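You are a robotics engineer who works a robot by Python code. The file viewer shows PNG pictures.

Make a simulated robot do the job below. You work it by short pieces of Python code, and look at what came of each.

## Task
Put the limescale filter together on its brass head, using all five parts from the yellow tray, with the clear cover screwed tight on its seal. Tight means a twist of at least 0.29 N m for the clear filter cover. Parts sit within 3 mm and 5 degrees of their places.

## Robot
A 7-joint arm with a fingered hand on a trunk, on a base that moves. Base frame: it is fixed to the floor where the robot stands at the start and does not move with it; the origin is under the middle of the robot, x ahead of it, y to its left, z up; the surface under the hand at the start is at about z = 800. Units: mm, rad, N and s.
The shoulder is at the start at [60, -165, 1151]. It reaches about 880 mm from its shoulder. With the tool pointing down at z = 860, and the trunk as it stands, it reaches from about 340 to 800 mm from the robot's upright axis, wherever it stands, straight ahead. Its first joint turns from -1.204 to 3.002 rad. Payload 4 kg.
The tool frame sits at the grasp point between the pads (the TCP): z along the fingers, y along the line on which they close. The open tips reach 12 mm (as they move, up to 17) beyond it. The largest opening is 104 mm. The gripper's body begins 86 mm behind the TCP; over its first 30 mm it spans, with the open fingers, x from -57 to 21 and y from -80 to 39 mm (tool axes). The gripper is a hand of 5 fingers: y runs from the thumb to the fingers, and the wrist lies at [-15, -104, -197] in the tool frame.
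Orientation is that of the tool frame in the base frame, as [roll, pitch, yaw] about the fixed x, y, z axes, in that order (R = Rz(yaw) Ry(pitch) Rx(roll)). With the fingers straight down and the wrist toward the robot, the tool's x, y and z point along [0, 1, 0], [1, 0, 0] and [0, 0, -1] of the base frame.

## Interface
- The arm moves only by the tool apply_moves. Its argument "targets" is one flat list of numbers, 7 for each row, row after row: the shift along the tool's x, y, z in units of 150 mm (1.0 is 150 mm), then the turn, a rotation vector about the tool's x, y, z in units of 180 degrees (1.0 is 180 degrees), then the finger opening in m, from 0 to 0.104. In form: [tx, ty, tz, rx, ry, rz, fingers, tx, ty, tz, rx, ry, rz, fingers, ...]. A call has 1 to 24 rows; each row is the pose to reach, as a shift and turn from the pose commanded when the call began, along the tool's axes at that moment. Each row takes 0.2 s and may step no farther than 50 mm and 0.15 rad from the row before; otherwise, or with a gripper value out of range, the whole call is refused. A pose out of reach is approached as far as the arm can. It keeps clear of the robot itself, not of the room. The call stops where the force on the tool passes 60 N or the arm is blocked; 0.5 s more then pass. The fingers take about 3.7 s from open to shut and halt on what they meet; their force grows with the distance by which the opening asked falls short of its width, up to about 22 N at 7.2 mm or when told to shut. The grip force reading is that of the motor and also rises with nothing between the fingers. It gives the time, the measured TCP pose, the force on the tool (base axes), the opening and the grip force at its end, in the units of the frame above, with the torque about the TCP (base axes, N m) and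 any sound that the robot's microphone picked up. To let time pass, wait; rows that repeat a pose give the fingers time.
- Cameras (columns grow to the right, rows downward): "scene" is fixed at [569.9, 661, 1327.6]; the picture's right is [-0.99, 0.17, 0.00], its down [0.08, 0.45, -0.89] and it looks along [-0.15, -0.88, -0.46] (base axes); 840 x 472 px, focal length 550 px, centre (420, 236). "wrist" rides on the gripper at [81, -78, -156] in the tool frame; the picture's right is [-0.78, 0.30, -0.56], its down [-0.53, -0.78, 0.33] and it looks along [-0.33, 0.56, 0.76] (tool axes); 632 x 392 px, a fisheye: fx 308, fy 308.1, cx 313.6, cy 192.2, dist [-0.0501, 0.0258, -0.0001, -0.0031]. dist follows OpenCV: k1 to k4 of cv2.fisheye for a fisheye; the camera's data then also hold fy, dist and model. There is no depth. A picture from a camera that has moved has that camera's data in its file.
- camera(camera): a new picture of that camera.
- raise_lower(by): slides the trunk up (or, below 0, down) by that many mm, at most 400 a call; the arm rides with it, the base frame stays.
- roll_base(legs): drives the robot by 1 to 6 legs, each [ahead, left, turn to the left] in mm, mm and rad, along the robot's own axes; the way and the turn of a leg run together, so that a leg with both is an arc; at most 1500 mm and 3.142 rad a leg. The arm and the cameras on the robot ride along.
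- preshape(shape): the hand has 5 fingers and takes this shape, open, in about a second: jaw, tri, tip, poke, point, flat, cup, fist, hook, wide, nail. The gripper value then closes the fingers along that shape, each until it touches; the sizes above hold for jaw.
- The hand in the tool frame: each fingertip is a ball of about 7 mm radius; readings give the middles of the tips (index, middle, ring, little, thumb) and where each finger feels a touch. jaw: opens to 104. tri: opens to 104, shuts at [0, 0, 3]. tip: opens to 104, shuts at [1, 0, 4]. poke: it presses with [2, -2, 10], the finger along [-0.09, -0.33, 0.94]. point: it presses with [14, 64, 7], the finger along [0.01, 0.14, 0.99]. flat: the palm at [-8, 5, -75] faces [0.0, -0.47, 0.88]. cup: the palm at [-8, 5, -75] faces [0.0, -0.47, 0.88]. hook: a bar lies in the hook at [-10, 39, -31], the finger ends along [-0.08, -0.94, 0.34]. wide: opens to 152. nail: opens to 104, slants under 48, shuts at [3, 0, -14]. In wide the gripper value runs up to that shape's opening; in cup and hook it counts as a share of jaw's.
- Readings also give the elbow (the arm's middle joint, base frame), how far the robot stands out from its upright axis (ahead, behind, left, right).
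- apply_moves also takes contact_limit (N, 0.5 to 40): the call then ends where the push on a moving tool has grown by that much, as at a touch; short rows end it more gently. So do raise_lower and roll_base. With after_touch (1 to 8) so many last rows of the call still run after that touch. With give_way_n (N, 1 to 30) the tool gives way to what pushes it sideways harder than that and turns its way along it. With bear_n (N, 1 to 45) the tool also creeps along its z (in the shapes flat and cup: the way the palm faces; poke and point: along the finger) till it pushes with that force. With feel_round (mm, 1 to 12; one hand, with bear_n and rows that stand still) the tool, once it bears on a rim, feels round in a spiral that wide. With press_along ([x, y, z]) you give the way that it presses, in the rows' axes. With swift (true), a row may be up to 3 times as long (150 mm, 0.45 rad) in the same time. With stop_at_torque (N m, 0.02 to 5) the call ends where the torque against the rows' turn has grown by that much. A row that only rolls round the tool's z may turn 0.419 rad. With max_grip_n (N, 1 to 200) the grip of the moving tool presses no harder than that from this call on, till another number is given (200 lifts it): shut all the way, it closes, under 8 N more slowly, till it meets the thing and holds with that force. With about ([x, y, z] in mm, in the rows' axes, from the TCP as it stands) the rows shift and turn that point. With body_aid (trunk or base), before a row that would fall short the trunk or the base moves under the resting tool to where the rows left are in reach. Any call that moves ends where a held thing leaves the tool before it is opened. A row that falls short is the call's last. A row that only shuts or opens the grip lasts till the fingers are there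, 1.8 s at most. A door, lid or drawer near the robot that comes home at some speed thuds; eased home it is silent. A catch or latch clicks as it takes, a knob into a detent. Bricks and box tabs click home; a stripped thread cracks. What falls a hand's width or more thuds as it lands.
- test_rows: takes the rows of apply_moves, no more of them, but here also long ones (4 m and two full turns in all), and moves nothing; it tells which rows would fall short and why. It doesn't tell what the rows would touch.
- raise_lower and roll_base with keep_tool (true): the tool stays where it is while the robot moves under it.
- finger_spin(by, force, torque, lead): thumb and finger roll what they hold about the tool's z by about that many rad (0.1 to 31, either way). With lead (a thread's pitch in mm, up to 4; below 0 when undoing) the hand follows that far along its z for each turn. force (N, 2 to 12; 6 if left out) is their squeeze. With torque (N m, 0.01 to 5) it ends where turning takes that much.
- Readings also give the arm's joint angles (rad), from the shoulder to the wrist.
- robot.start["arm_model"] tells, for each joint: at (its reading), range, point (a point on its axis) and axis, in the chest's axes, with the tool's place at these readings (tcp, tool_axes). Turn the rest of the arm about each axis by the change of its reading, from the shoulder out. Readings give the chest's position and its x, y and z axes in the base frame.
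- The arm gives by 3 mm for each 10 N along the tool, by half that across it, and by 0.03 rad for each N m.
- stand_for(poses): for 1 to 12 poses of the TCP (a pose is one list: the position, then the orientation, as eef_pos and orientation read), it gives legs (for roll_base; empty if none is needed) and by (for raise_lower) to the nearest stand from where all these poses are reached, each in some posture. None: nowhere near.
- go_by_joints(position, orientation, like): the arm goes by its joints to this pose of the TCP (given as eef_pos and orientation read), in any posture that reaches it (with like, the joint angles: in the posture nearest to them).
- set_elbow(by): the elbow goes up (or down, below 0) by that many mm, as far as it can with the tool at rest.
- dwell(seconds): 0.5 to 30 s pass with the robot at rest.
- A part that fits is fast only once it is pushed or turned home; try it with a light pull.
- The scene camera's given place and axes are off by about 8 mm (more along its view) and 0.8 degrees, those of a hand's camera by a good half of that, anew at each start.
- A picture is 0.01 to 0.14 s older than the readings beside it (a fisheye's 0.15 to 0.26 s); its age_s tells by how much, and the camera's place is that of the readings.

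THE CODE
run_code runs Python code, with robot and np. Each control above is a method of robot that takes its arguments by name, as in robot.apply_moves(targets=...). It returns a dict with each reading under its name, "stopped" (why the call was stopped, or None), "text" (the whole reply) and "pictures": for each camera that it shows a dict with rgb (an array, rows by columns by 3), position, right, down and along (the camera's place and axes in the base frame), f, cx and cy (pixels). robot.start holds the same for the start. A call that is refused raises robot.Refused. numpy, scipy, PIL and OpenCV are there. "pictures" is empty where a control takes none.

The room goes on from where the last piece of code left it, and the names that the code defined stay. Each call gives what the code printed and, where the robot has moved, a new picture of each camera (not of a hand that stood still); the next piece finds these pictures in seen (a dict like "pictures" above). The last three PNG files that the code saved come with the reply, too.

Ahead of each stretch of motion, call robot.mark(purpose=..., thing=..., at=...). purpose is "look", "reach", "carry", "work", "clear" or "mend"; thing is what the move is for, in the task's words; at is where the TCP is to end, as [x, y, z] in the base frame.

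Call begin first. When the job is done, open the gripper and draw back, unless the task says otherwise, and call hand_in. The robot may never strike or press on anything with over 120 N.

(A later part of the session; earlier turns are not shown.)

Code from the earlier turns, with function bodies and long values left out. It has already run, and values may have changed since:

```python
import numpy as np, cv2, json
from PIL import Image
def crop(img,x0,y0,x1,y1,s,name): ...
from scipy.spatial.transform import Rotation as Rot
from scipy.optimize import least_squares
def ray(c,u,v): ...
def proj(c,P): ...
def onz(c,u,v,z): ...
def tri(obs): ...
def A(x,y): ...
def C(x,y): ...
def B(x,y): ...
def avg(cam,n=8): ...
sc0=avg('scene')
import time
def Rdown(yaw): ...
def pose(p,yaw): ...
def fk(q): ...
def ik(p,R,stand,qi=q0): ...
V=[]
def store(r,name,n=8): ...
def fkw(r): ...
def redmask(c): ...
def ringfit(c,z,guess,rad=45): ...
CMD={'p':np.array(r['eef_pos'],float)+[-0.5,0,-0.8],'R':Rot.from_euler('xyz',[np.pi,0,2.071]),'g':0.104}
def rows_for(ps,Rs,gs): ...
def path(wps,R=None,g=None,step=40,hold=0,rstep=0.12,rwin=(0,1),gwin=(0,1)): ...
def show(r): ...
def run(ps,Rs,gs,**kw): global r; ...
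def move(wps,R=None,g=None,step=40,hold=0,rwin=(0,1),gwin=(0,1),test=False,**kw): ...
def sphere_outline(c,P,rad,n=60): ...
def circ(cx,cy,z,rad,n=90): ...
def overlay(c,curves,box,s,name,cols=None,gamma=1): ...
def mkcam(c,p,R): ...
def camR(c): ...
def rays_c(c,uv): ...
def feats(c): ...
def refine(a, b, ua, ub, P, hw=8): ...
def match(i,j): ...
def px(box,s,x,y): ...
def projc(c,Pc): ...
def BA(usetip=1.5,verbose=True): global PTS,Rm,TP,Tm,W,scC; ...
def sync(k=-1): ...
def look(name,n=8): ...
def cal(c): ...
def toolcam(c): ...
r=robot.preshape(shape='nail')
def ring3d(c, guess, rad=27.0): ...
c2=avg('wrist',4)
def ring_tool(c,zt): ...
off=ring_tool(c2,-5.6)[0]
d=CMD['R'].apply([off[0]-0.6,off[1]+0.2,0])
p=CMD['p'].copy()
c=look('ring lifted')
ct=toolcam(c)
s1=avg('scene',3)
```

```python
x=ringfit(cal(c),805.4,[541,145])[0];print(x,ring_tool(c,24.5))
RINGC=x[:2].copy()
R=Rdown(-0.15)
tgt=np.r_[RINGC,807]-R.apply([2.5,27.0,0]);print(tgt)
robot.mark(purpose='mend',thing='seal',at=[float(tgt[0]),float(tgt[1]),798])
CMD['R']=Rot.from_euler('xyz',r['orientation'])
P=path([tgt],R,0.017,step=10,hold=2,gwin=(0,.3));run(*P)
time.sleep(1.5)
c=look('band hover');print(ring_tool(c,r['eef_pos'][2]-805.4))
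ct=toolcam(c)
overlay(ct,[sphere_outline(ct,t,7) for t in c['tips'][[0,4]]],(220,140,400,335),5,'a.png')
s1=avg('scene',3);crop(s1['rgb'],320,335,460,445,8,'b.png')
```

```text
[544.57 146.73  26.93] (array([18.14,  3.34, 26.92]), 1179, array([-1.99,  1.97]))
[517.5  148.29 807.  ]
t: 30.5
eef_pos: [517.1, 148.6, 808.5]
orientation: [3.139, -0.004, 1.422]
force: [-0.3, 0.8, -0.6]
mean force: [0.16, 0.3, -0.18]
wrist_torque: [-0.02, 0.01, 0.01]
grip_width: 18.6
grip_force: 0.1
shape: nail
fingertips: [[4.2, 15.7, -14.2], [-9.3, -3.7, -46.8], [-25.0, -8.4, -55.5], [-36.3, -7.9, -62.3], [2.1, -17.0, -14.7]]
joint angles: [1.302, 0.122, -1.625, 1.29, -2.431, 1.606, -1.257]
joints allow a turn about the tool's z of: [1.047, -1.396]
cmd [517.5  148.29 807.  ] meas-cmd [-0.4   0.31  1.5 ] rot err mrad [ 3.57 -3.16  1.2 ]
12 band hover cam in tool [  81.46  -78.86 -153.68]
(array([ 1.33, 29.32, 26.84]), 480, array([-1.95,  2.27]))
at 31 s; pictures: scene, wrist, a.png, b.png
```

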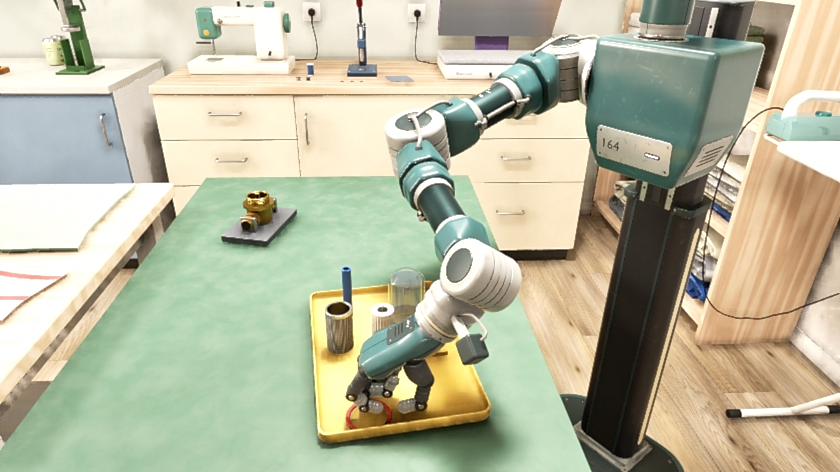

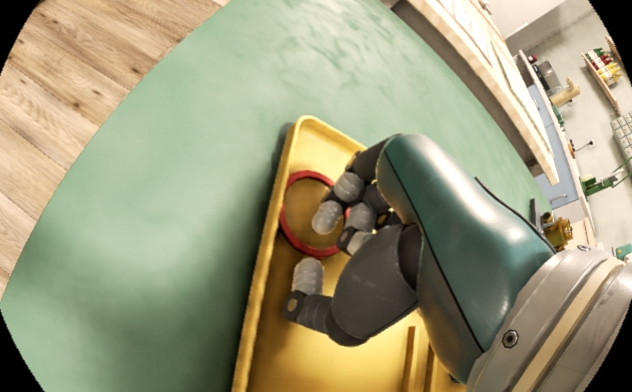

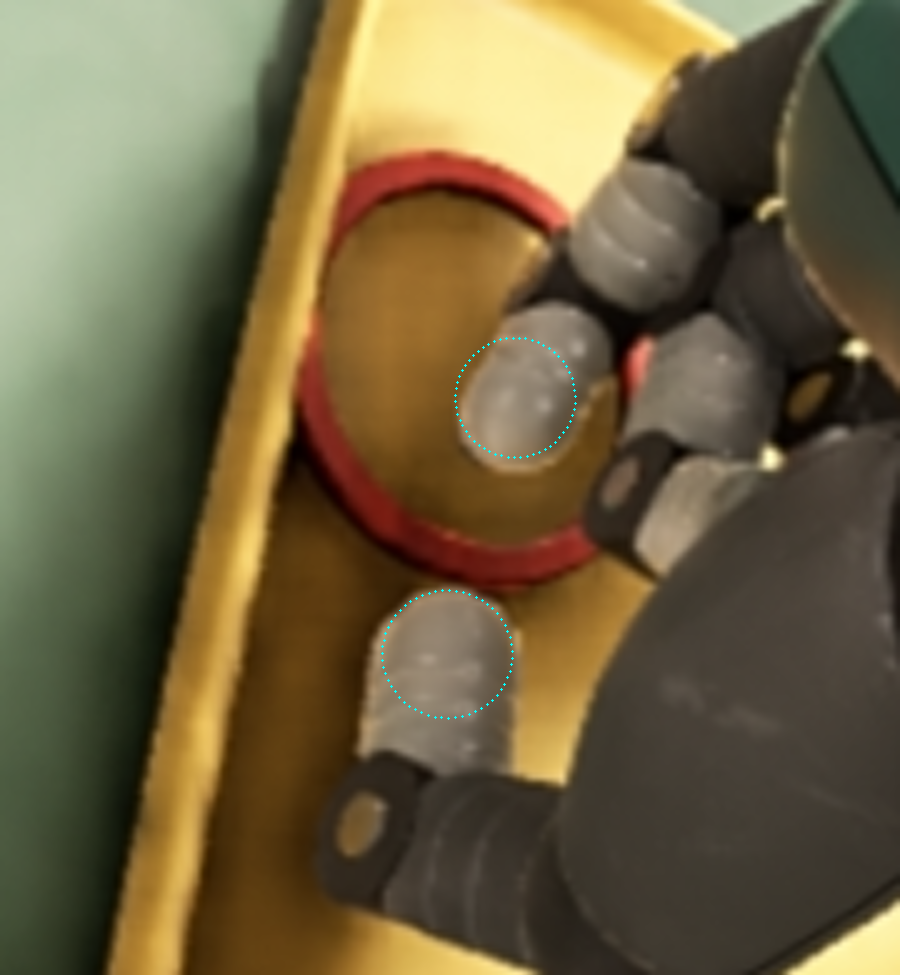

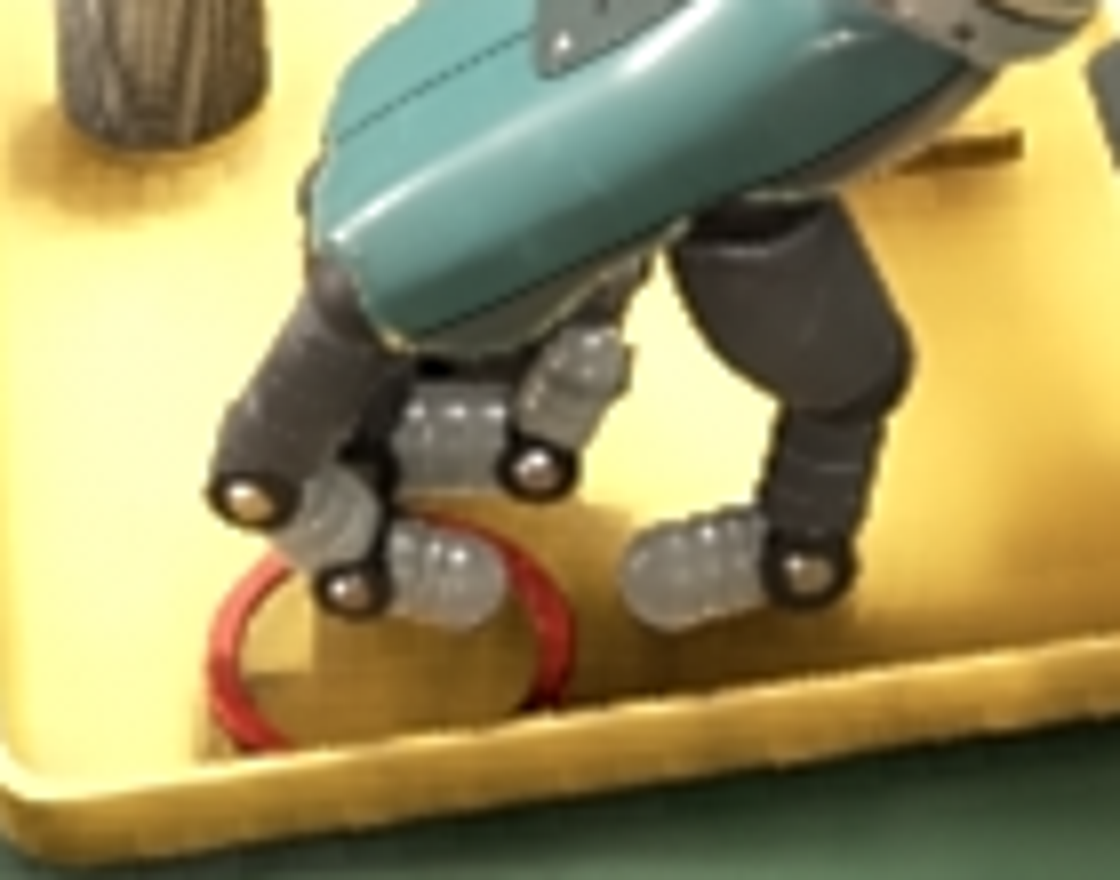

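```python
p=CMD['p']+CMD['R'].apply([-1.0,2.2,6])
run([p]*7,[CMD['R']]*7,[0.014]*7,bear_n=3)
if 'touch' in r:
    p=CMD['p'].copy()
    run([p]*4,[CMD['R']]*4,[0.0]*4,bear_n=3,max_grip_n=5)
time.sleep(1)
c=look('band grip');print(ring_tool(c,r['eef_pos'][2]-805.4))
ct=toolcam(c)
overlay(ct,[sphere_outline(ct,t,7) for t in c['tips'][[0,4]]],(220,140,400,335),5,'a.png')
s1=avg('scene',3);crop(s1['rgb'],320,335,460,445,8,'b.png')
```

```text
t: 32.4
eef_pos: [519.2, 147.0, 796.9]
orientation: [3.137, -0.007, 1.423]
force: [0.0, -0.3, 3.6]
mean force: [0.06, -0.27, 1.52]
wrist_torque: [0.02, -0.04, -0.04]
grip_width: 14.6
grip_force: 0.0
shape: nail
fingertips: [[2.7, 14.2, -14.2], [-9.3, -3.7, -46.8], [-25.0, -7.2, -55.0], [-36.7, -8.1, -61.0], [2.9, -15.2, -15.5]]
touch: [[6.0, 14.8, -6.8], -, -, -, [1.0, -13.5, -6.7]]
joint angles: [1.288, 0.12, -1.635, 1.271, -2.442, 1.581, -1.255]
joints allow a turn about the tool's z of: [1.047, -1.396]
cmd [519.2 147.  796.9] meas-cmd [0. 0. 0.] rot err mrad [ 6.24 -5.58  2.19]
t: 34.3
eef_pos: [519.2, 147.5, 797.3]
orientation: [3.139, -0.004, 1.423]
force: [1.3, 0.2, 2.5]
mean force: [0.76, -0.57, 2.84]
wrist_torque: [0.03, -0.05, 0.01]
grip_width: 1.3
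grip_force: 4.9
shape: nail
fingertips: [[3.7, 5.6, -14.3], [-8.8, -3.9, -54.5], [-25.0, -7.4, -62.2], [-35.4, -8.7, -66.3], [2.6, -9.9, -15.1]]
touch: [[4.9, 3.0, -8.1], -, -, -, [1.4, -4.1, -10.2]]
joint angles: [1.29, 0.119, -1.635, 1.271, -2.44, 1.583, -1.255]
joints allow a turn about the tool's z of: [1.047, -1.396]
cmd [519.2 147.5 797.3] meas-cmd [0. 0. 0.] rot err mrad [ 3.57 -3.16  2.2 ]
13 band grip cam in tool [  80.63  -78.13 -155.88]
(array([-0.17, 26.83, 26.35]), 435, array([-1.99,  2.  ]))
at 34 s; pictures: scene, wrist, a.png, b.png
```

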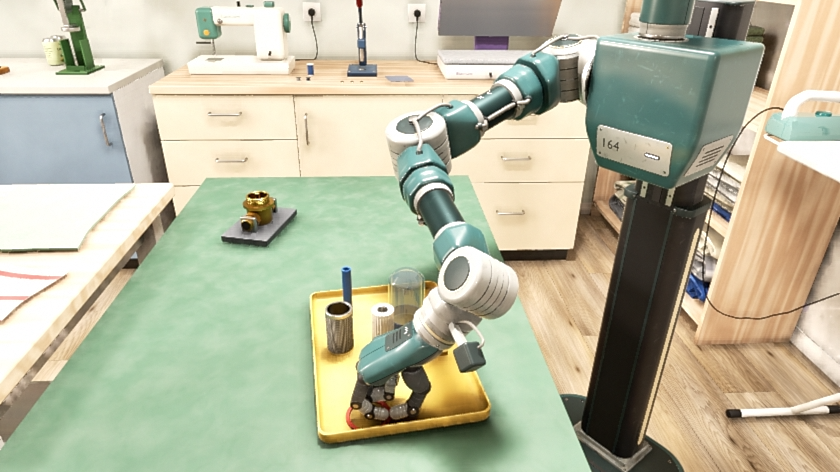

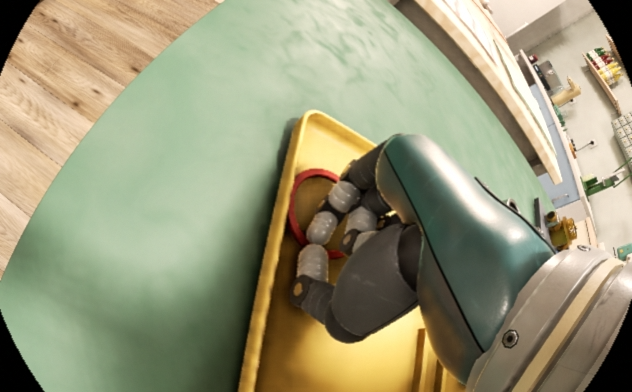

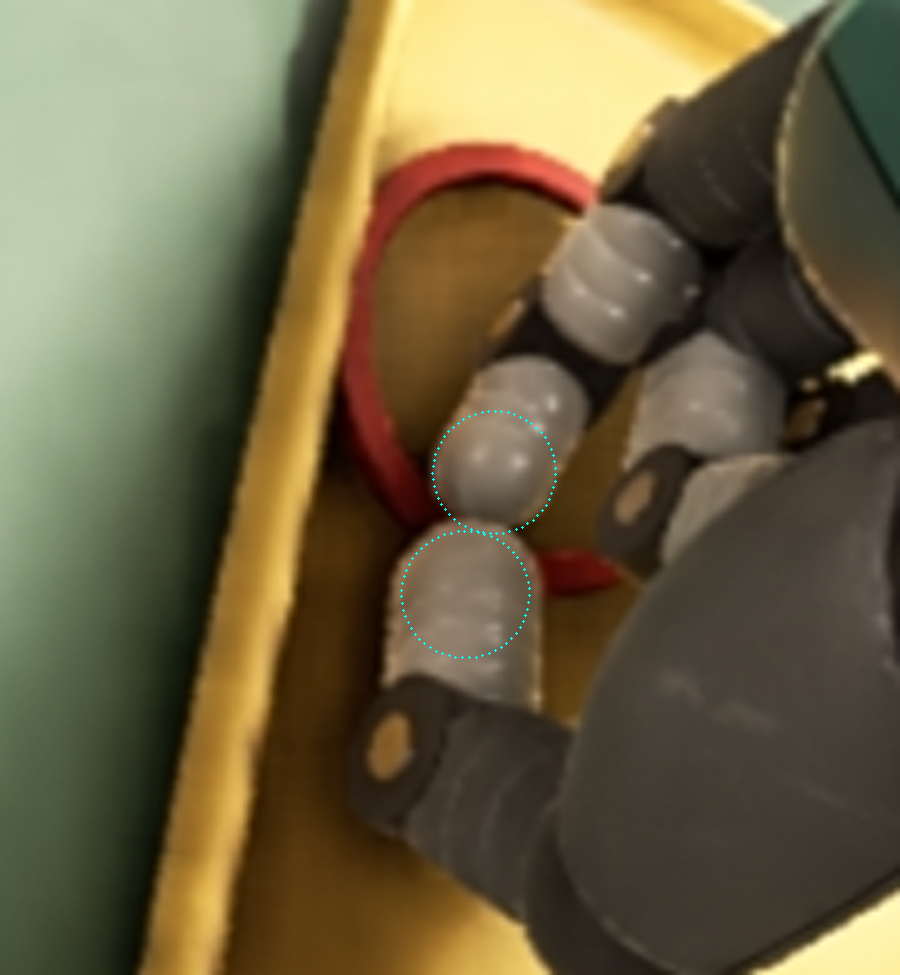

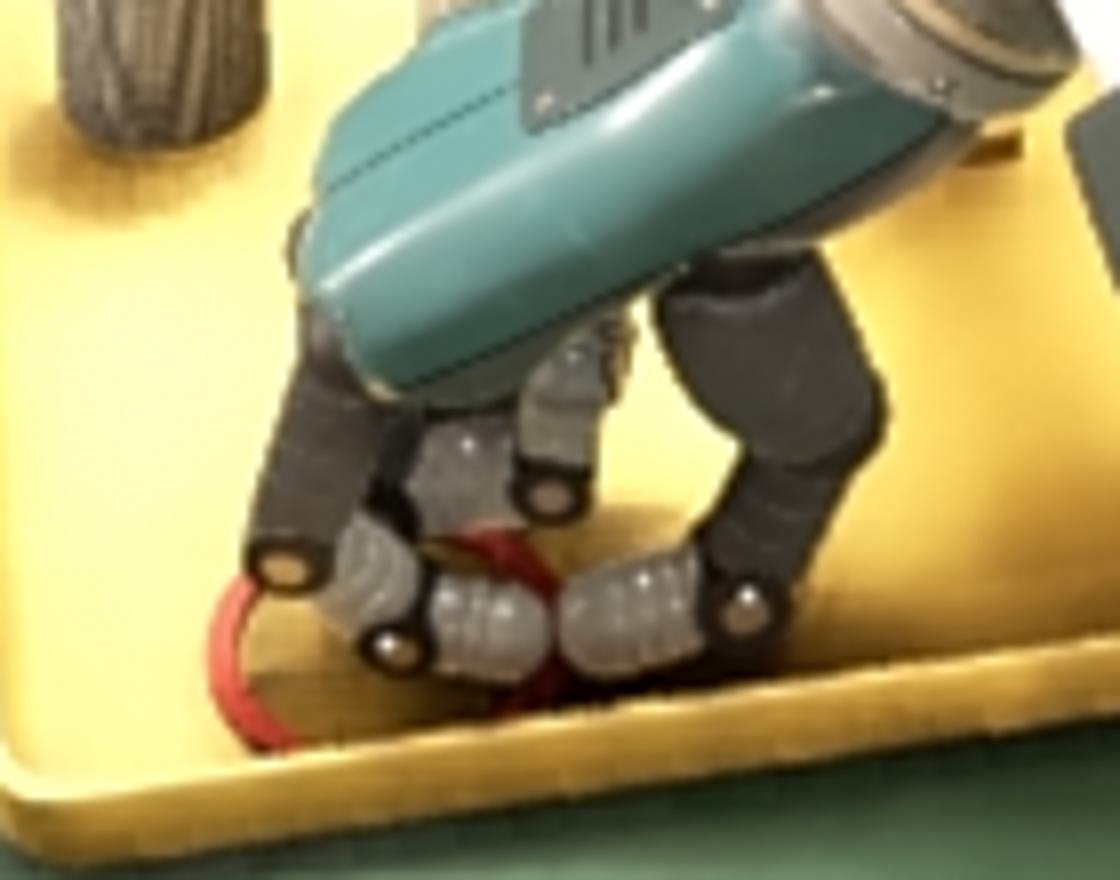

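```python
robot.mark(purpose='carry',thing='seal',at=[708,-440,866])
p=CMD['p'].copy()
run([p+[0,-z/8,z] for z in (2,5,9,13)],[CMD['R']]*4,[0.0]*4)
time.sleep(1)
c=look('band lift');print(ring_tool(c,-8),ring3d(c,[0,26,-8]))
ct=toolcam(c)
overlay(ct,[sphere_outline(ct,t,7) for t in c['tips'][[0,4]]],(220,140,400,335),5,'a.png')
s1=avg('scene',3);crop(s1['rgb'],320,335,460,445,8,'b.png')
```

```text
t: 35.5
eef_pos: [518.0, 145.6, 808.5]
orientation: [3.139, -0.004, 1.425]
force: [0.3, 0.1, 0.4]
wrist_torque: [0.02, -0.01, 0.01]
grip_width: 0.8
grip_force: 5.1
shape: nail
fingertips: [[3.7, 5.6, -14.3], [-8.4, -3.3, -57.1], [-25.0, -5.9, -63.4], [-37.1, -6.0, -69.3], [2.6, -9.9, -15.1]]
touch: [[1.8, 0.6, -7.4], -, -, -, [2.1, -3.9, -8.5]]
joint angles: [1.307, 0.131, -1.627, 1.3, -2.426, 1.604, -1.257]
joints allow a turn about the tool's z of: [1.047, -1.396]
cmd [519.2  145.88 810.3 ] meas-cmd [-1.2  -0.28 -1.8 ] rot err mrad [ 3.57 -3.15  4.2 ]
14 band lift cam in tool [  81.54  -76.27 -155.57]
(array([ 2.68, 25.25, 25.47]), 737, array([-2.56,  2.25])) (array([-6.61, 41.5 , 15.92, -0.11,  0.05]), 737)
at 36 s; pictures: scene, wrist, a.png, b.png
```

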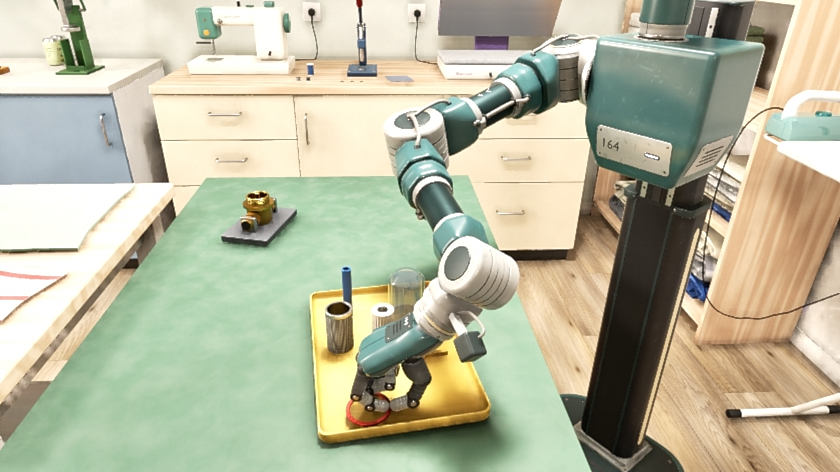

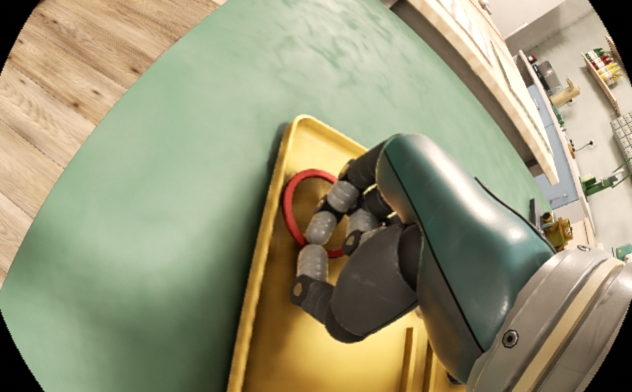

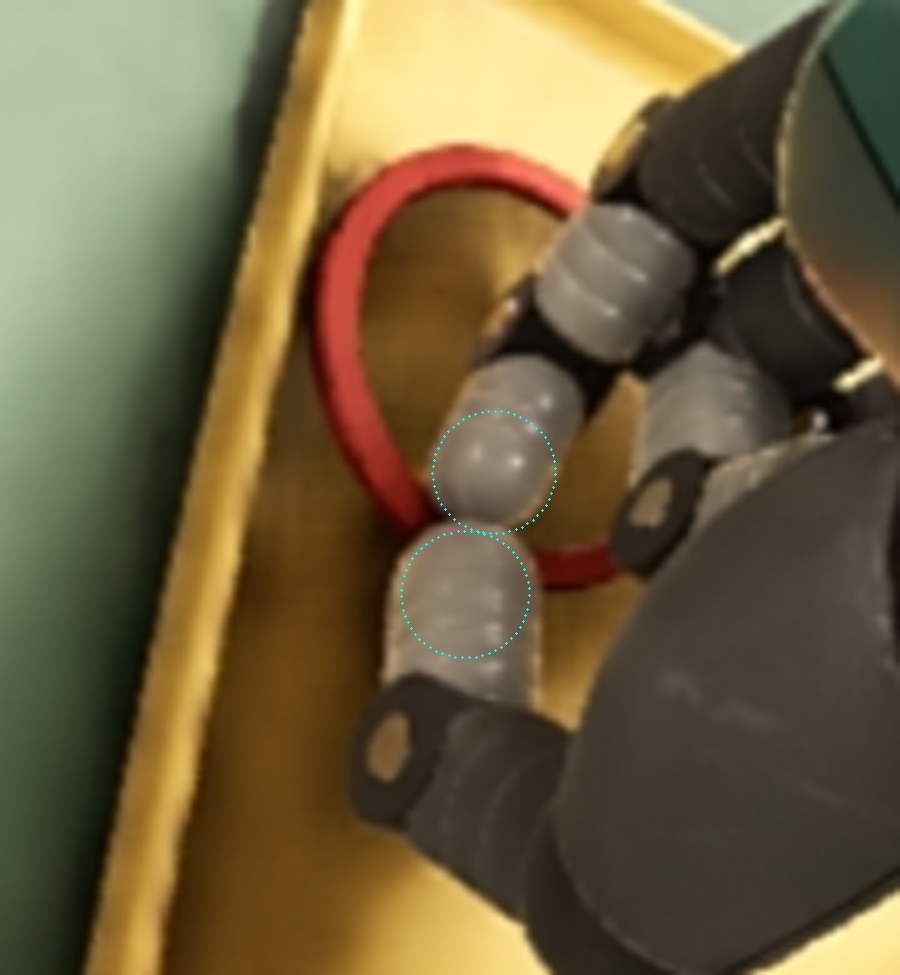

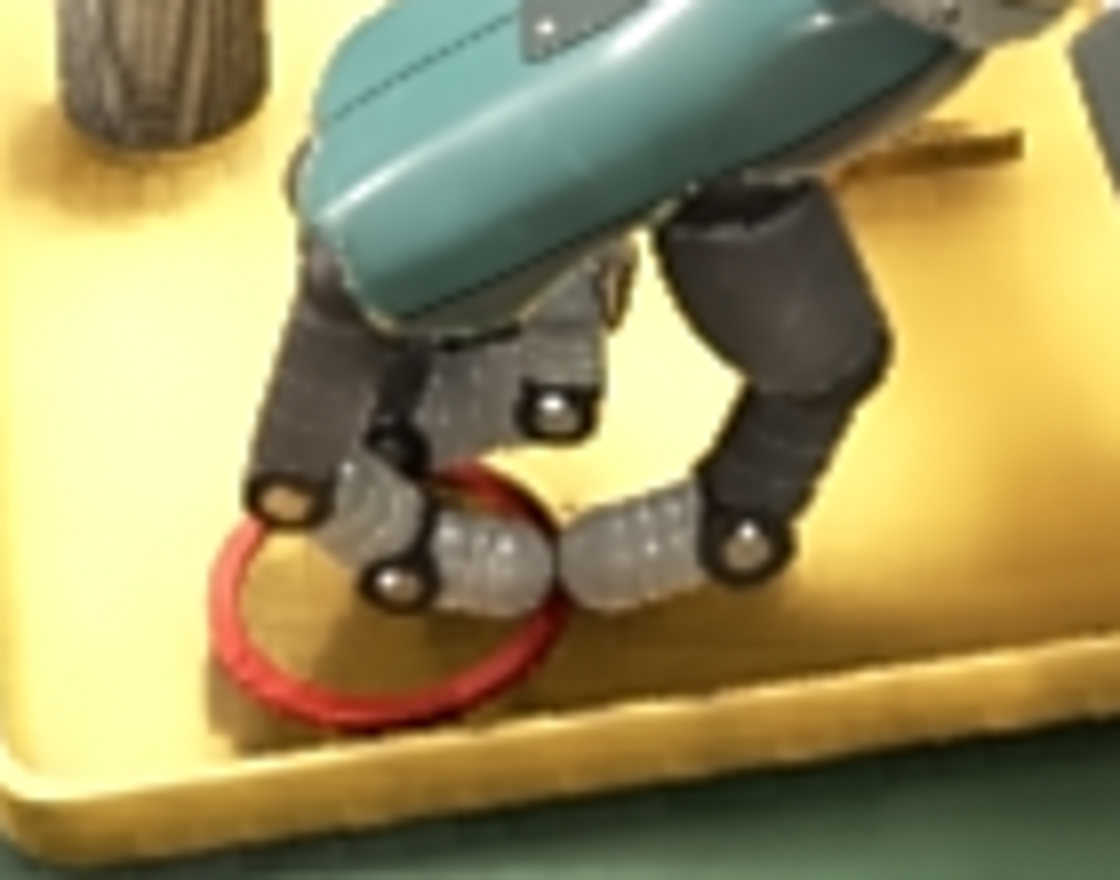

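```python
from scipy.ndimage import map_coordinates
def ringheld(c,piv=(2.0,-1.6,-8.0),rad=27.0,x0=(0,0,0)):
    piv=np.array(piv);v,u=np.nonzero(redmask(c));k=(u>265)&(u<380)&(v>140)&(v<280);d=Rm.apply(rays_c(c,np.c_[u[k],v[k]]))
    def geo(x):
        R=Rot.from_rotvec(x);return piv+R.apply([0,rad,0]),R.apply([0,0,1.])
    def e(x):
        C_,n=geo(x);Q=Tm+d*(((C_-Tm)@n)/(d@n))[:,None];return np.linalg.norm(Q-C_,axis=1)-rad
    s=least_squares(e,x0,loss='soft_l1',f_scale=3);return s.x,*geo(s.x),s.fun.std()
np.set_printoptions(precision=3)
print(ringheld(V[13]),ringheld(V[14]))
move([[522,143,830],[560,132,850]],Rdown(-0.1),0.0,step=14)
c=look('carry1');print(ringheld(c))
```

```text
(array([-0.005,  0.124,  0.071]), array([ 0.09 , 25.332, -8.008]), array([0.123, 0.009, 0.992]), np.float64(1.051154872357492)) (array([0.036, 0.032, 0.037]), array([ 1.02 , 25.364, -7.015]), array([ 0.033, -0.035,  0.999]), np.float64(1.4101038447732366))
t: 37.1
eef_pos: [559.9, 130.0, 848.0]
orientation: [3.141, 0.005, 1.474]
force: [-0.2, 0.2, -1.1]
wrist_torque: [-0.01, -0.01, 0.0]
grip_width: 0.8
grip_force: 4.7
shape: nail
fingertips: [[3.7, 5.6, -14.3], [-8.4, -3.3, -57.1], [-25.0, -5.9, -63.4], [-37.1, -6.0, -69.3], [2.6, -9.9, -15.1]]
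touch: [[1.9, 1.0, -8.2], -, -, -, [2.5, -4.0, -9.1]]
joint angles: [1.382, 0.204, -1.602, 1.3, -2.372, 1.564, -1.395]
joints allow a turn about the tool's z of: [1.047, -1.396]
cmd [560. 132. 850.] meas-cmd [-0.1 -2.  -2. ] rot err mrad [-5.034 -0.099  3.205]
15 carry1 cam in tool [  83.163  -78.086 -155.164]
(array([ 0.03 , -0.016,  0.031]), array([ 1.152, 25.374, -7.184]), array([-0.016, -0.031,  0.999]), np.float64(1.4587773981570398))
at 37 s; pictures: scene, wrist
```

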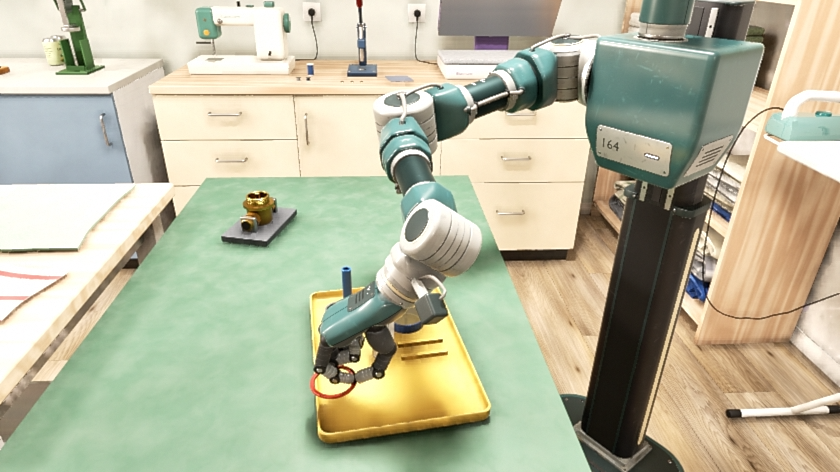

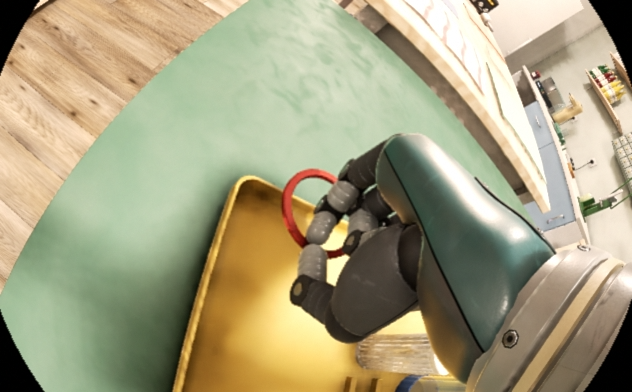

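```python
for p in [(125,665),(570,715),(870,385)]: print(onz(scC,*B(*p)[1:],800))
for z in (860,870,880): print(onz(scC,*B(475,198)[1:],z))
move([[622,85,890],[648,-50,908],[650,-355,908]],Rdown(-1.1),0.0,step=38,rwin=(0.15,1),test=True)
move([[622,85,890],[648,-50,908],[650,-355,908]],Rdown(-1.1),0.0,step=38,rwin=(0.15,1))
c=look('head1');print(ringheld(c))
Image.fromarray(c['rgb']).resize((1580,980),Image.BICUBIC).save('b.png')
```

```text
[ 801.712 -386.672  800.   ]
[ 709.814 -350.152  800.   ]
[ 654.892 -501.878  800.   ]
[ 732.796 -481.113  860.   ]
[ 729.294 -456.698  870.   ]
[ 725.791 -432.283  880.   ]
18 every row is in reach
fingertips at the last pose, as now bent (base frame): [[656.0, -359.0, 921.0], [641.0, -356.0, 964.0], [625.0, -361.0, 971.0], [614.0, -367.0, 976.0], [648.0, -346.0, 922.0]]
t: 41.3
eef_pos: [648.9, -354.6, 905.7]
orientation: [3.14, -0.005, 0.474]
force: [-0.1, -0.1, -0.7]
wrist_torque: [0.0, 0.01, 0.01]
grip_width: 0.8
grip_force: 5.1
shape: nail
fingertips: [[3.7, 5.6, -14.3], [-8.4, -3.3, -57.1], [-25.0, -5.9, -63.4], [-37.1, -6.0, -69.3], [2.6, -9.9, -15.1]]
touch: [[2.0, 1.2, -8.4], -, -, -, [2.0, -4.1, -8.6]]
joint angles: [1.388, 1.246, -1.477, 1.74, -2.217, 1.815, -1.098]
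joints allow a turn about the tool's z of: [4.363, -1.571]
cmd [ 650. -355.  908.] meas-cmd [-1.1  0.4 -2.3] rot err mrad [ 0.857 -5.177  3.2  ]
16 head1 cam in tool [  79.451  -77.741 -155.829]
(array([ 0.027, -0.057,  0.021]), array([ 1.402, 25.384, -7.297]), array([-0.056, -0.027,  0.998]), np.float64(1.6747462930646415))
at 41 s; pictures: scene, wrist, b.png
```

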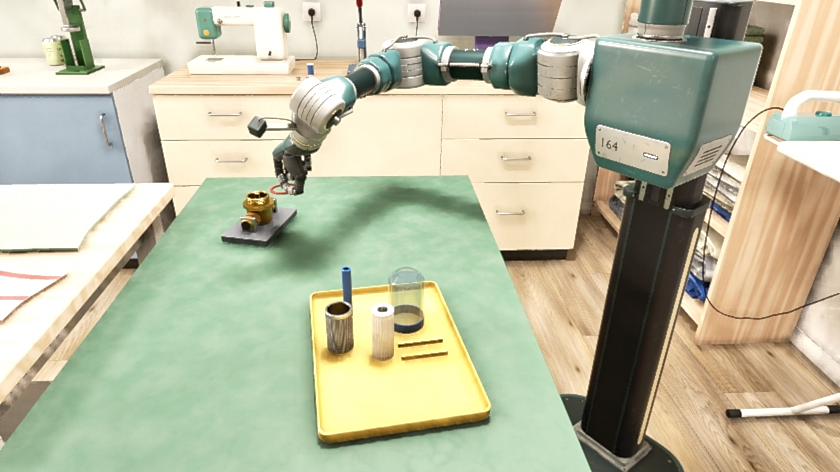

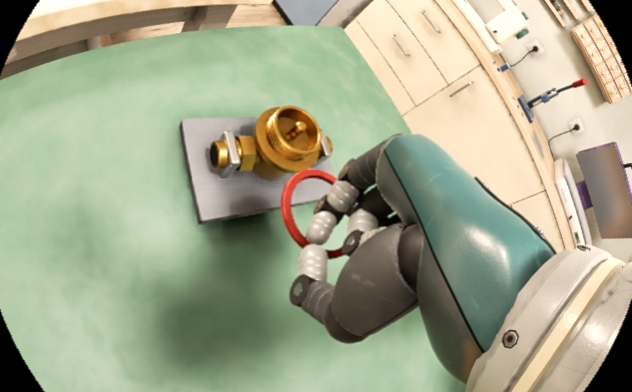

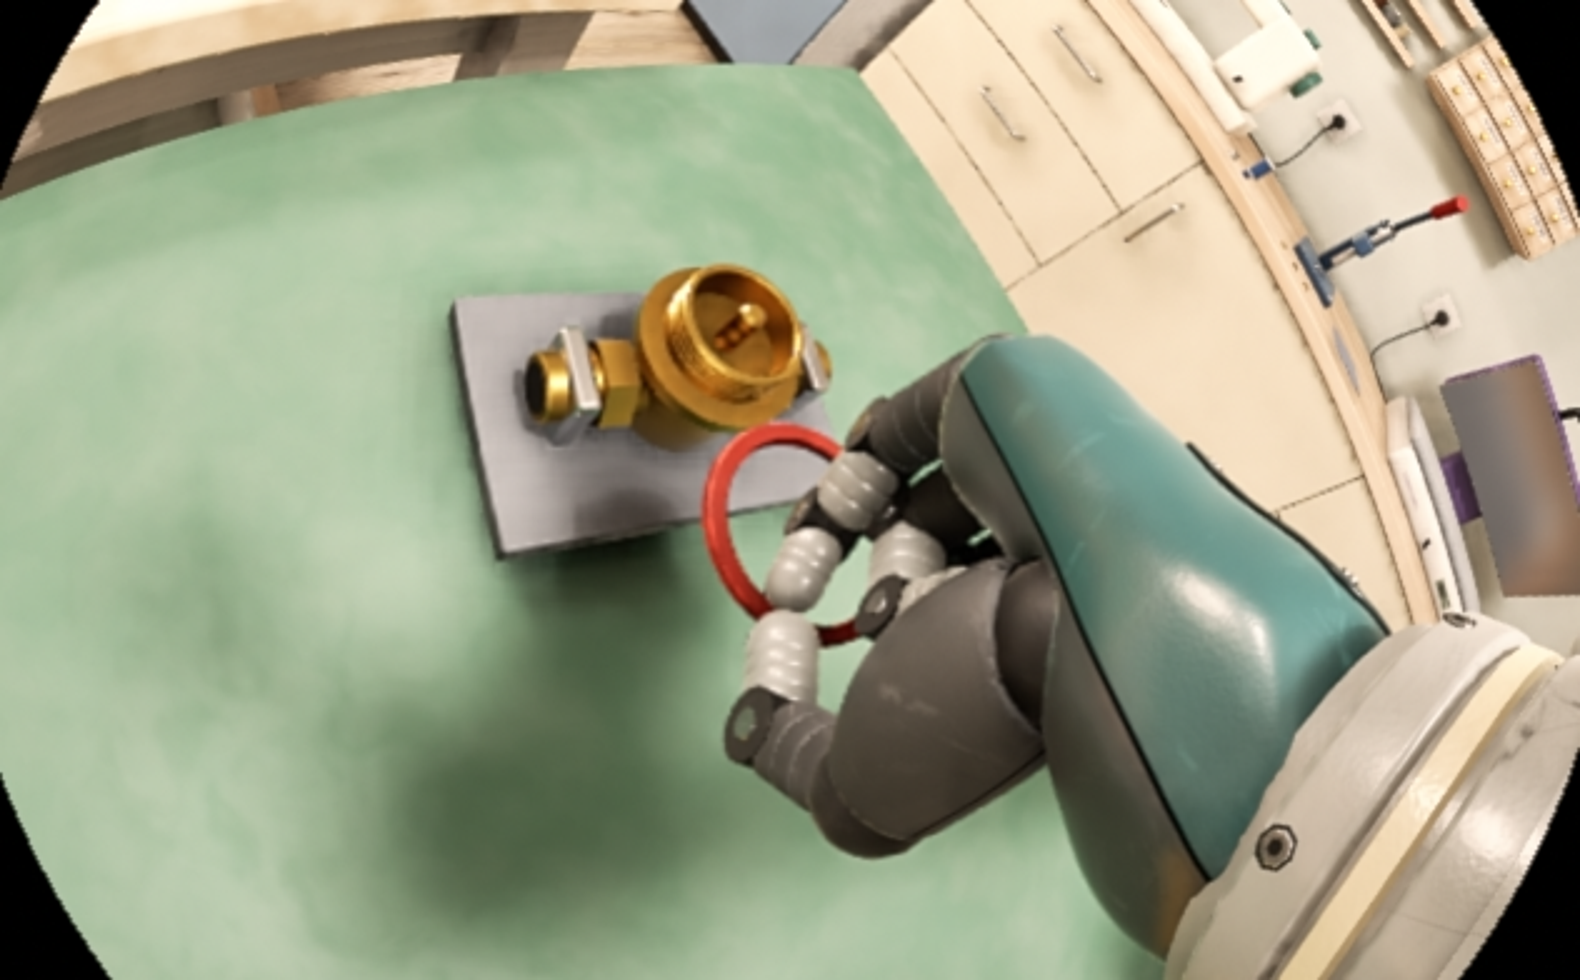

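```python
c['rgb']=avg('wrist',16)['rgb']
overlay(c,[],(240,90,350,190),10,'a.png',gamma=0.8)
overlay(c,[],(170,90,350,230),6,'b.png')
cc=cal(c)
print(tri([(cc,734/2.5-.3,325/2.5-.3),(scC,*B(475,198)[1:])]))
print(tri([(cc,457/2.5-.3,299/2.5-.3),(scC,*B(112,610)[1:])]))
print(tri([(cc,504/2.5-.3,553/2.5-.3),(scC,*B(568,662)[1:])]))
print(tri([(cc,860/2.5-.3,68/2.5-.3),(scC,206,177.5)]))
```

```text
(array([ 723.361, -422.479,  883.9  ]), [1.0, 1.0])
(array([ 798.58 , -379.151,  815.498]), [2.3, 2.3])
(array([ 706.18 , -342.554,  815.923]), [1.5, 1.5])
(array([ 904.372, -802.978,  784.015]), [2.0, 2.0])
at 41 s; pictures: a.png, b.png
```

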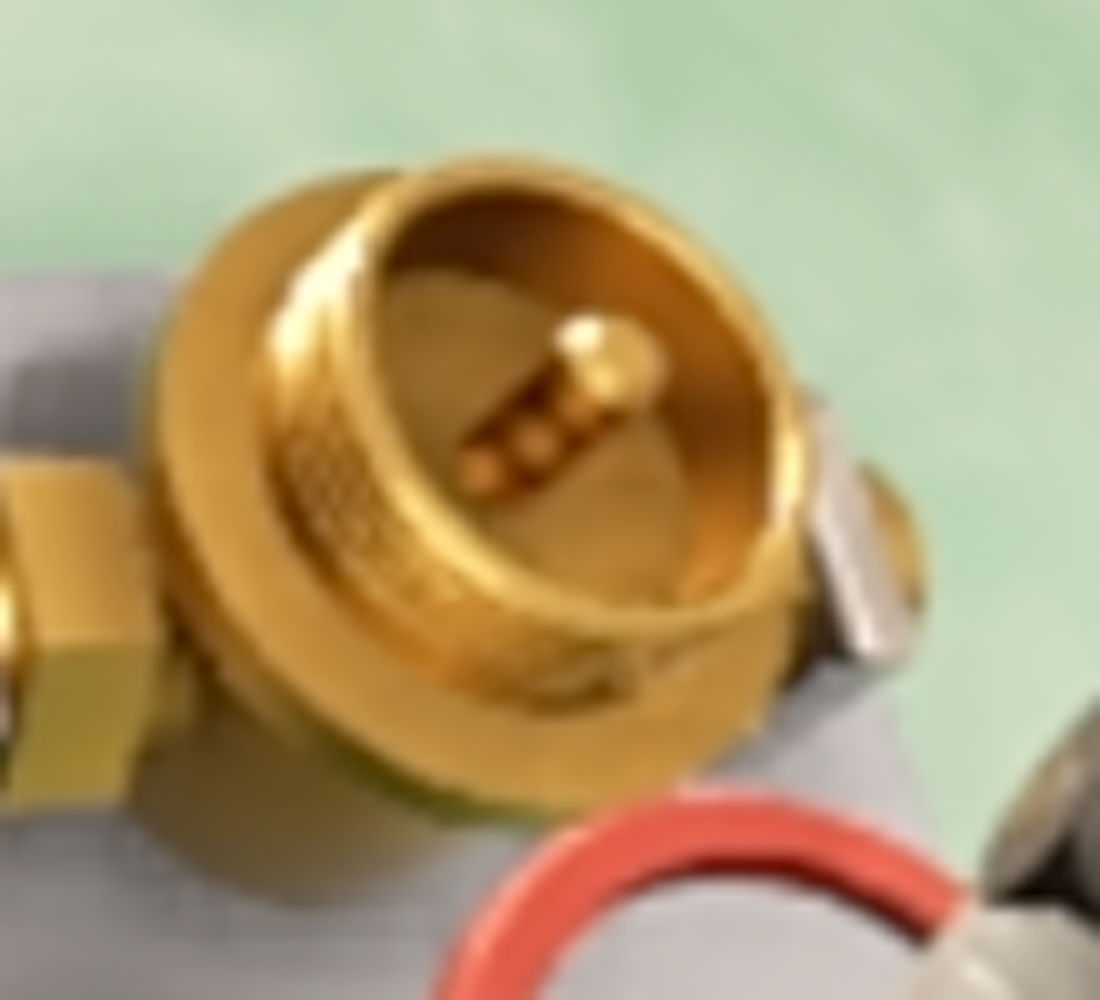

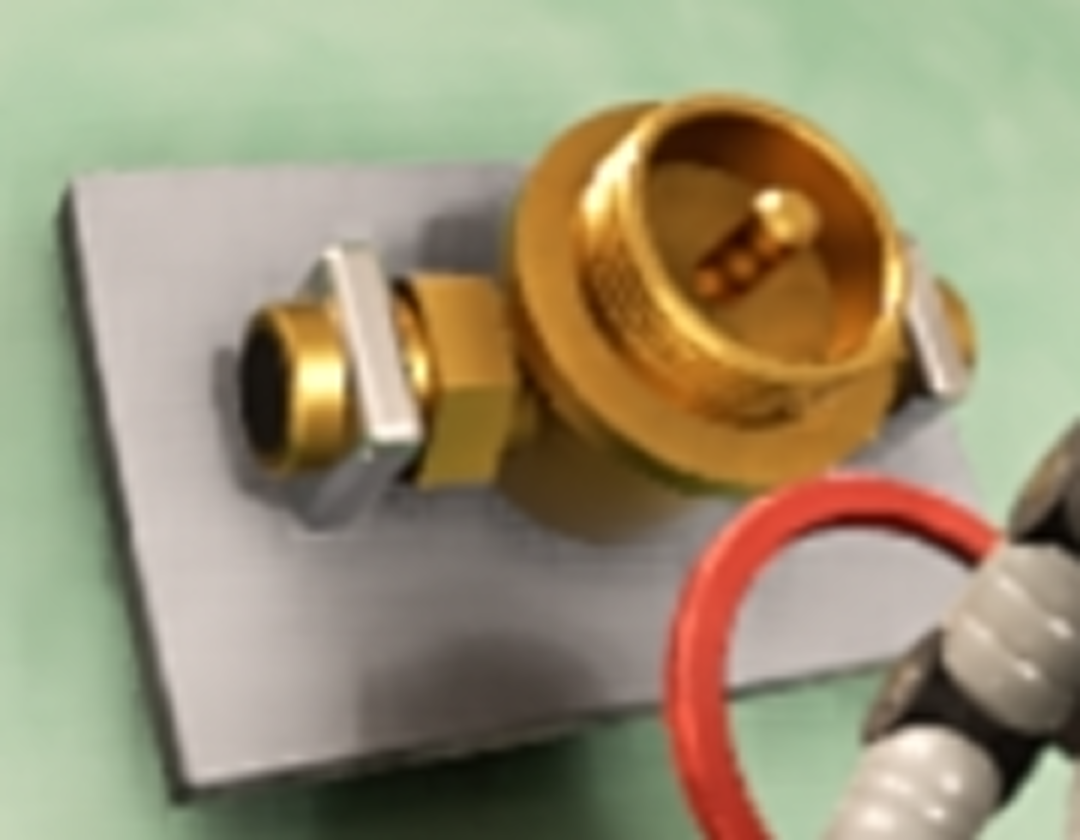

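```python
E16={'out':[(420,172),(490,155),(560,168),(640,208),(710,270),(770,350),(800,420)],
'in':[(385,260),(420,207),(490,185),(570,200),(650,245),(720,320),(765,410),(768,500),(735,570),(680,603),(600,605),(520,575),(440,505),(390,410),(378,330)],
'fl':[(390,172),(300,185),(220,245),(170,340),(160,430),(185,530),(240,630),(330,720),(440,785),(540,805),(760,730),(800,610)],
'floor':[(400,272),(470,272),(540,305),(680,470),(690,540)]}
E16={k:[px((240,90),10,*p) for p in v] for k,v in E16.items()}
def headfit(cc,zt):
    def f(x):
        o=[]
        for k,z,rad in (('out',zt,x[2]),('in',zt,x[3]),('fl',x[4],x[5]),('floor',x[6],x[3])):
            o+=[np.linalg.norm(onz(cc,*p,z)[:2]-x[:2])-rad for p in E16[k]]
        o+=list(onz(cc,*px((240,90),10,614,356),x[7])[:2]-x[:2])
        return o
    s=least_squares(f,[723,-423,24,21,zt-15,33,zt-18,zt+5]);return s.x,np.std(s.fun)
h,e=headfit(cc,882);print(h,e)
def headcurves(h,zt): return [circ(h[0],h[1],zt,h[2]),circ(h[0],h[1],zt,h[3]),circ(h[0],h[1],h[4],h[5]),circ(h[0],h[1],h[4],h[2]),circ(h[0],h[1],h[7],4,30),circ(h[0],h[1],h[6],4,30)]
overlay(cc,headcurves(h,882),(240,90,350,190),10,'a.png')
R=Rdown(-0.4);tgt=np.r_[h[:2],897]-R.apply([1.4,25.4,0]);print(tgt)
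robot.mark(purpose='carry',thing='seal',at=[float(tgt[0]),float(tgt[1]),877])
move([tgt],R,0.0,step=25)
c=look('head2',16);print(ringheld(c))
overlay(cal(c),headcurves(h,882),(230,150,380,290),7,'b.png')
```

```text
[ 721.962 -428.557   22.641   19.371  867.954   30.976  868.909  887.781] 0.43348955295812885
[ 698.022 -419.955  897.   ]
t: 43.8
eef_pos: [697.6, -420.0, 896.0]
orientation: [3.138, 0.0, 1.168]
force: [-0.5, 0.1, 0.1]
wrist_torque: [0.02, -0.02, -0.01]
grip_width: 0.8
grip_force: 4.9
shape: nail
fingertips: [[3.7, 5.6, -14.3], [-8.4, -3.3, -57.1], [-25.0, -5.9, -63.4], [-37.1, -6.0, -69.3], [2.6, -9.9, -15.1]]
touch: [[2.4, 0.8, -7.6], -, -, -, [1.9, -4.2, -8.9]]
joint angles: [1.34, 1.478, -1.478, 1.674, -2.232, 1.183, -1.871]
joints allow a turn about the tool's z of: [2.269, -0.698]
cmd [ 698.022 -419.955  897.   ] meas-cmd [-0.422 -0.045 -1.   ] rot err mrad [-1.404 -3.307 -2.796]
17 head2 cam in tool [  82.338  -78.66  -154.784]
(array([ 0.028, -0.06 ,  0.046]), array([ 0.741, 25.361, -7.283]), array([-0.06 , -0.029,  0.998]), np.float64(1.6486139556019683))
at 44 s; pictures: scene, wrist, a.png, b.png
```

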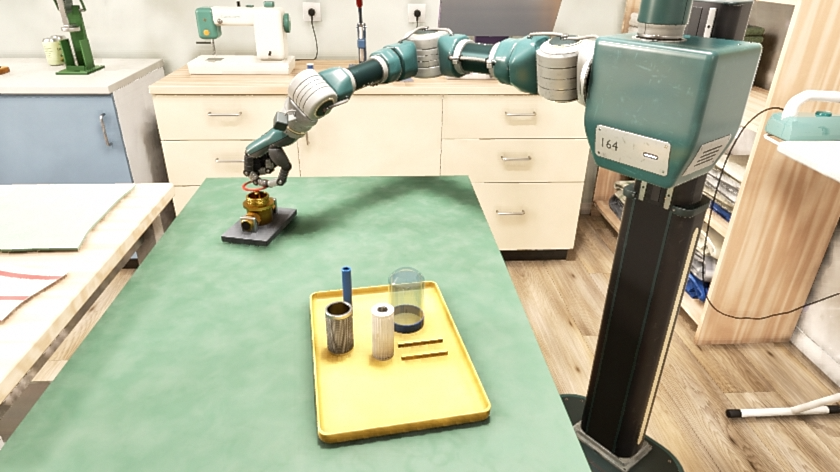

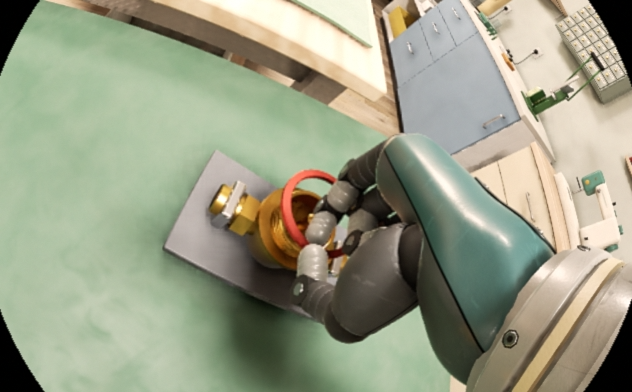

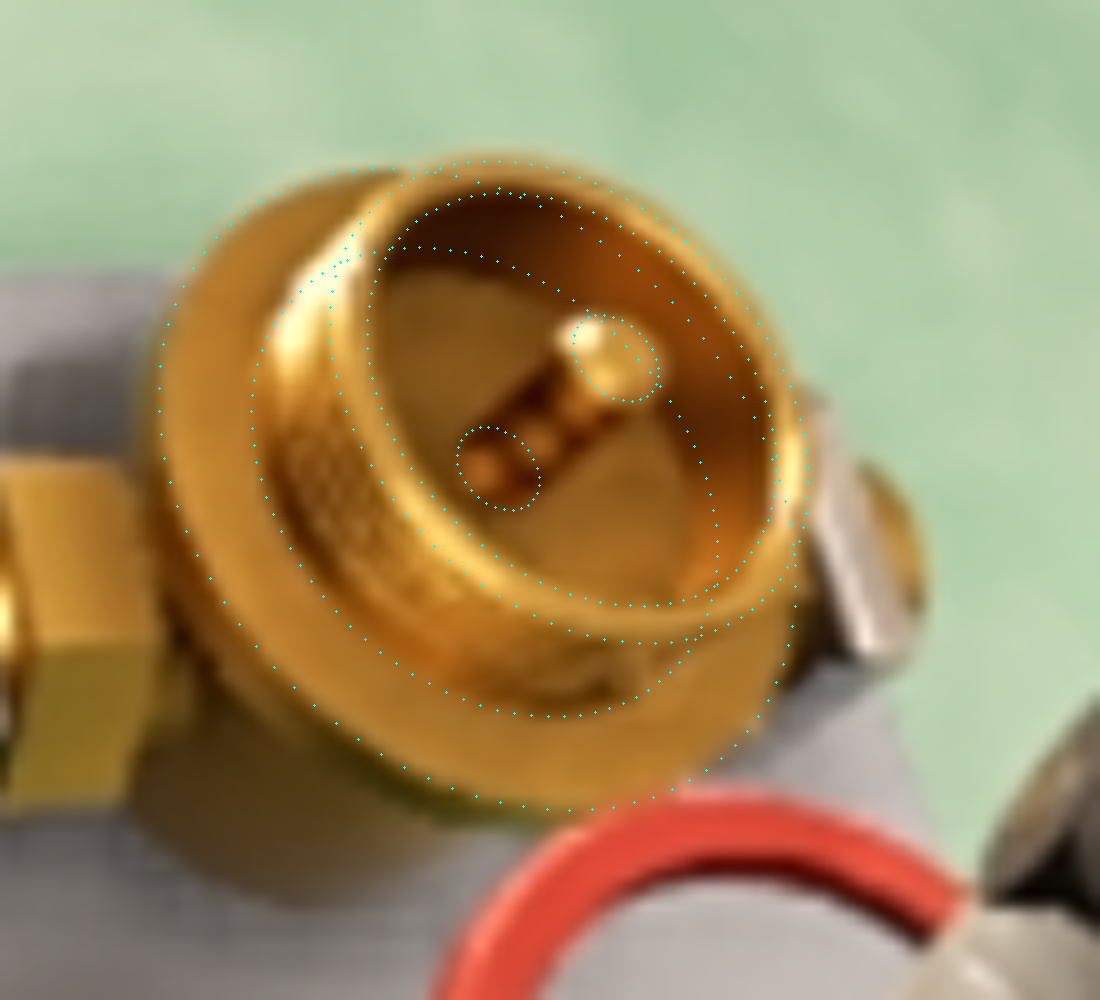

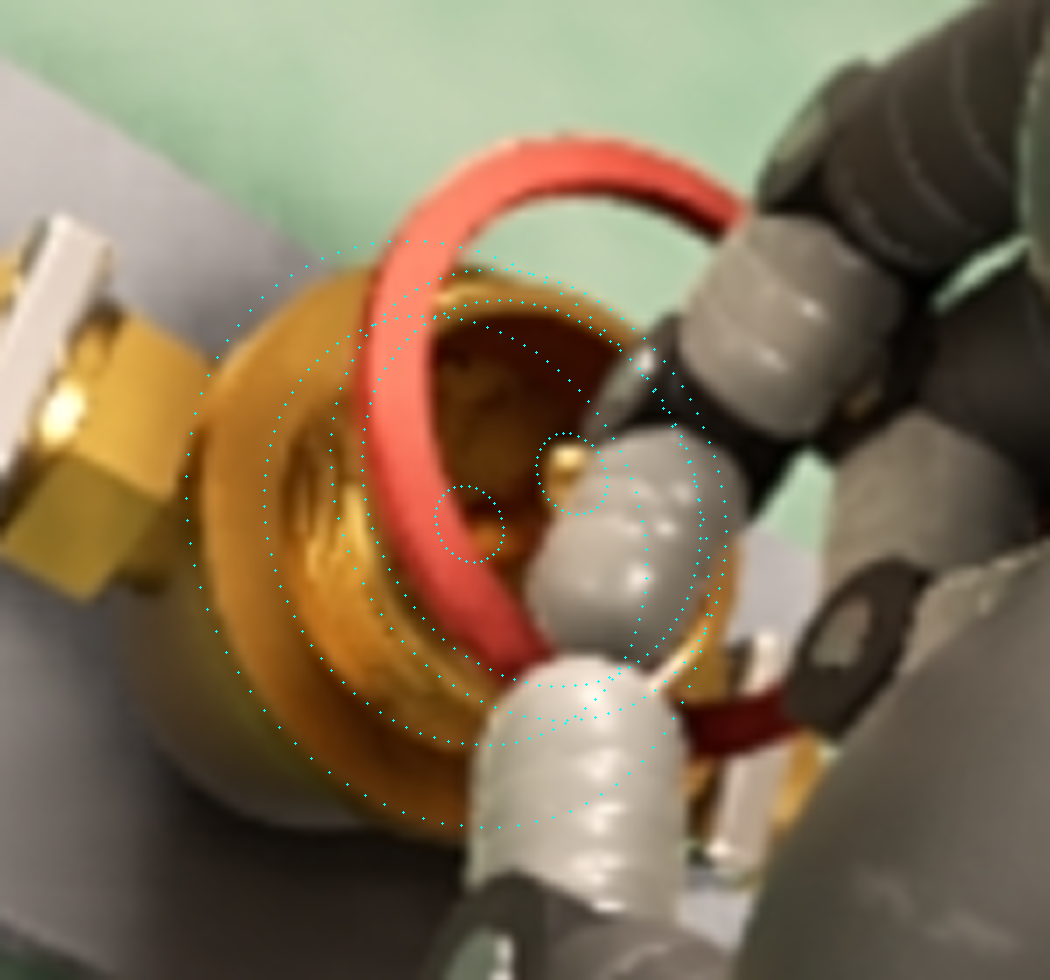

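```python
overlay(V[17],[],(155,140,305,280),7,'a.png',gamma=.8)
overlay(V[17],[],(245,160,365,280),9,'b.png',gamma=.65)
overlay(sc0,[],(210,175,310,255),10,'c.png')
for i,j in [(16,17),(0,17),(2,17),(15,17),(0,15),(2,15),(2,3),(3,15),(0,3),(11,2),(11,0)]: print(i,j,len(match(i,j)))
```

```text
16 17 15
0 17 39
2 17 36
15 17 23
0 15 110
2 15 400
2 3 340
3 15 342
0 3 102
11 2 376
11 0 107
at 44 s; pictures: a.png, b.png, c.png
```

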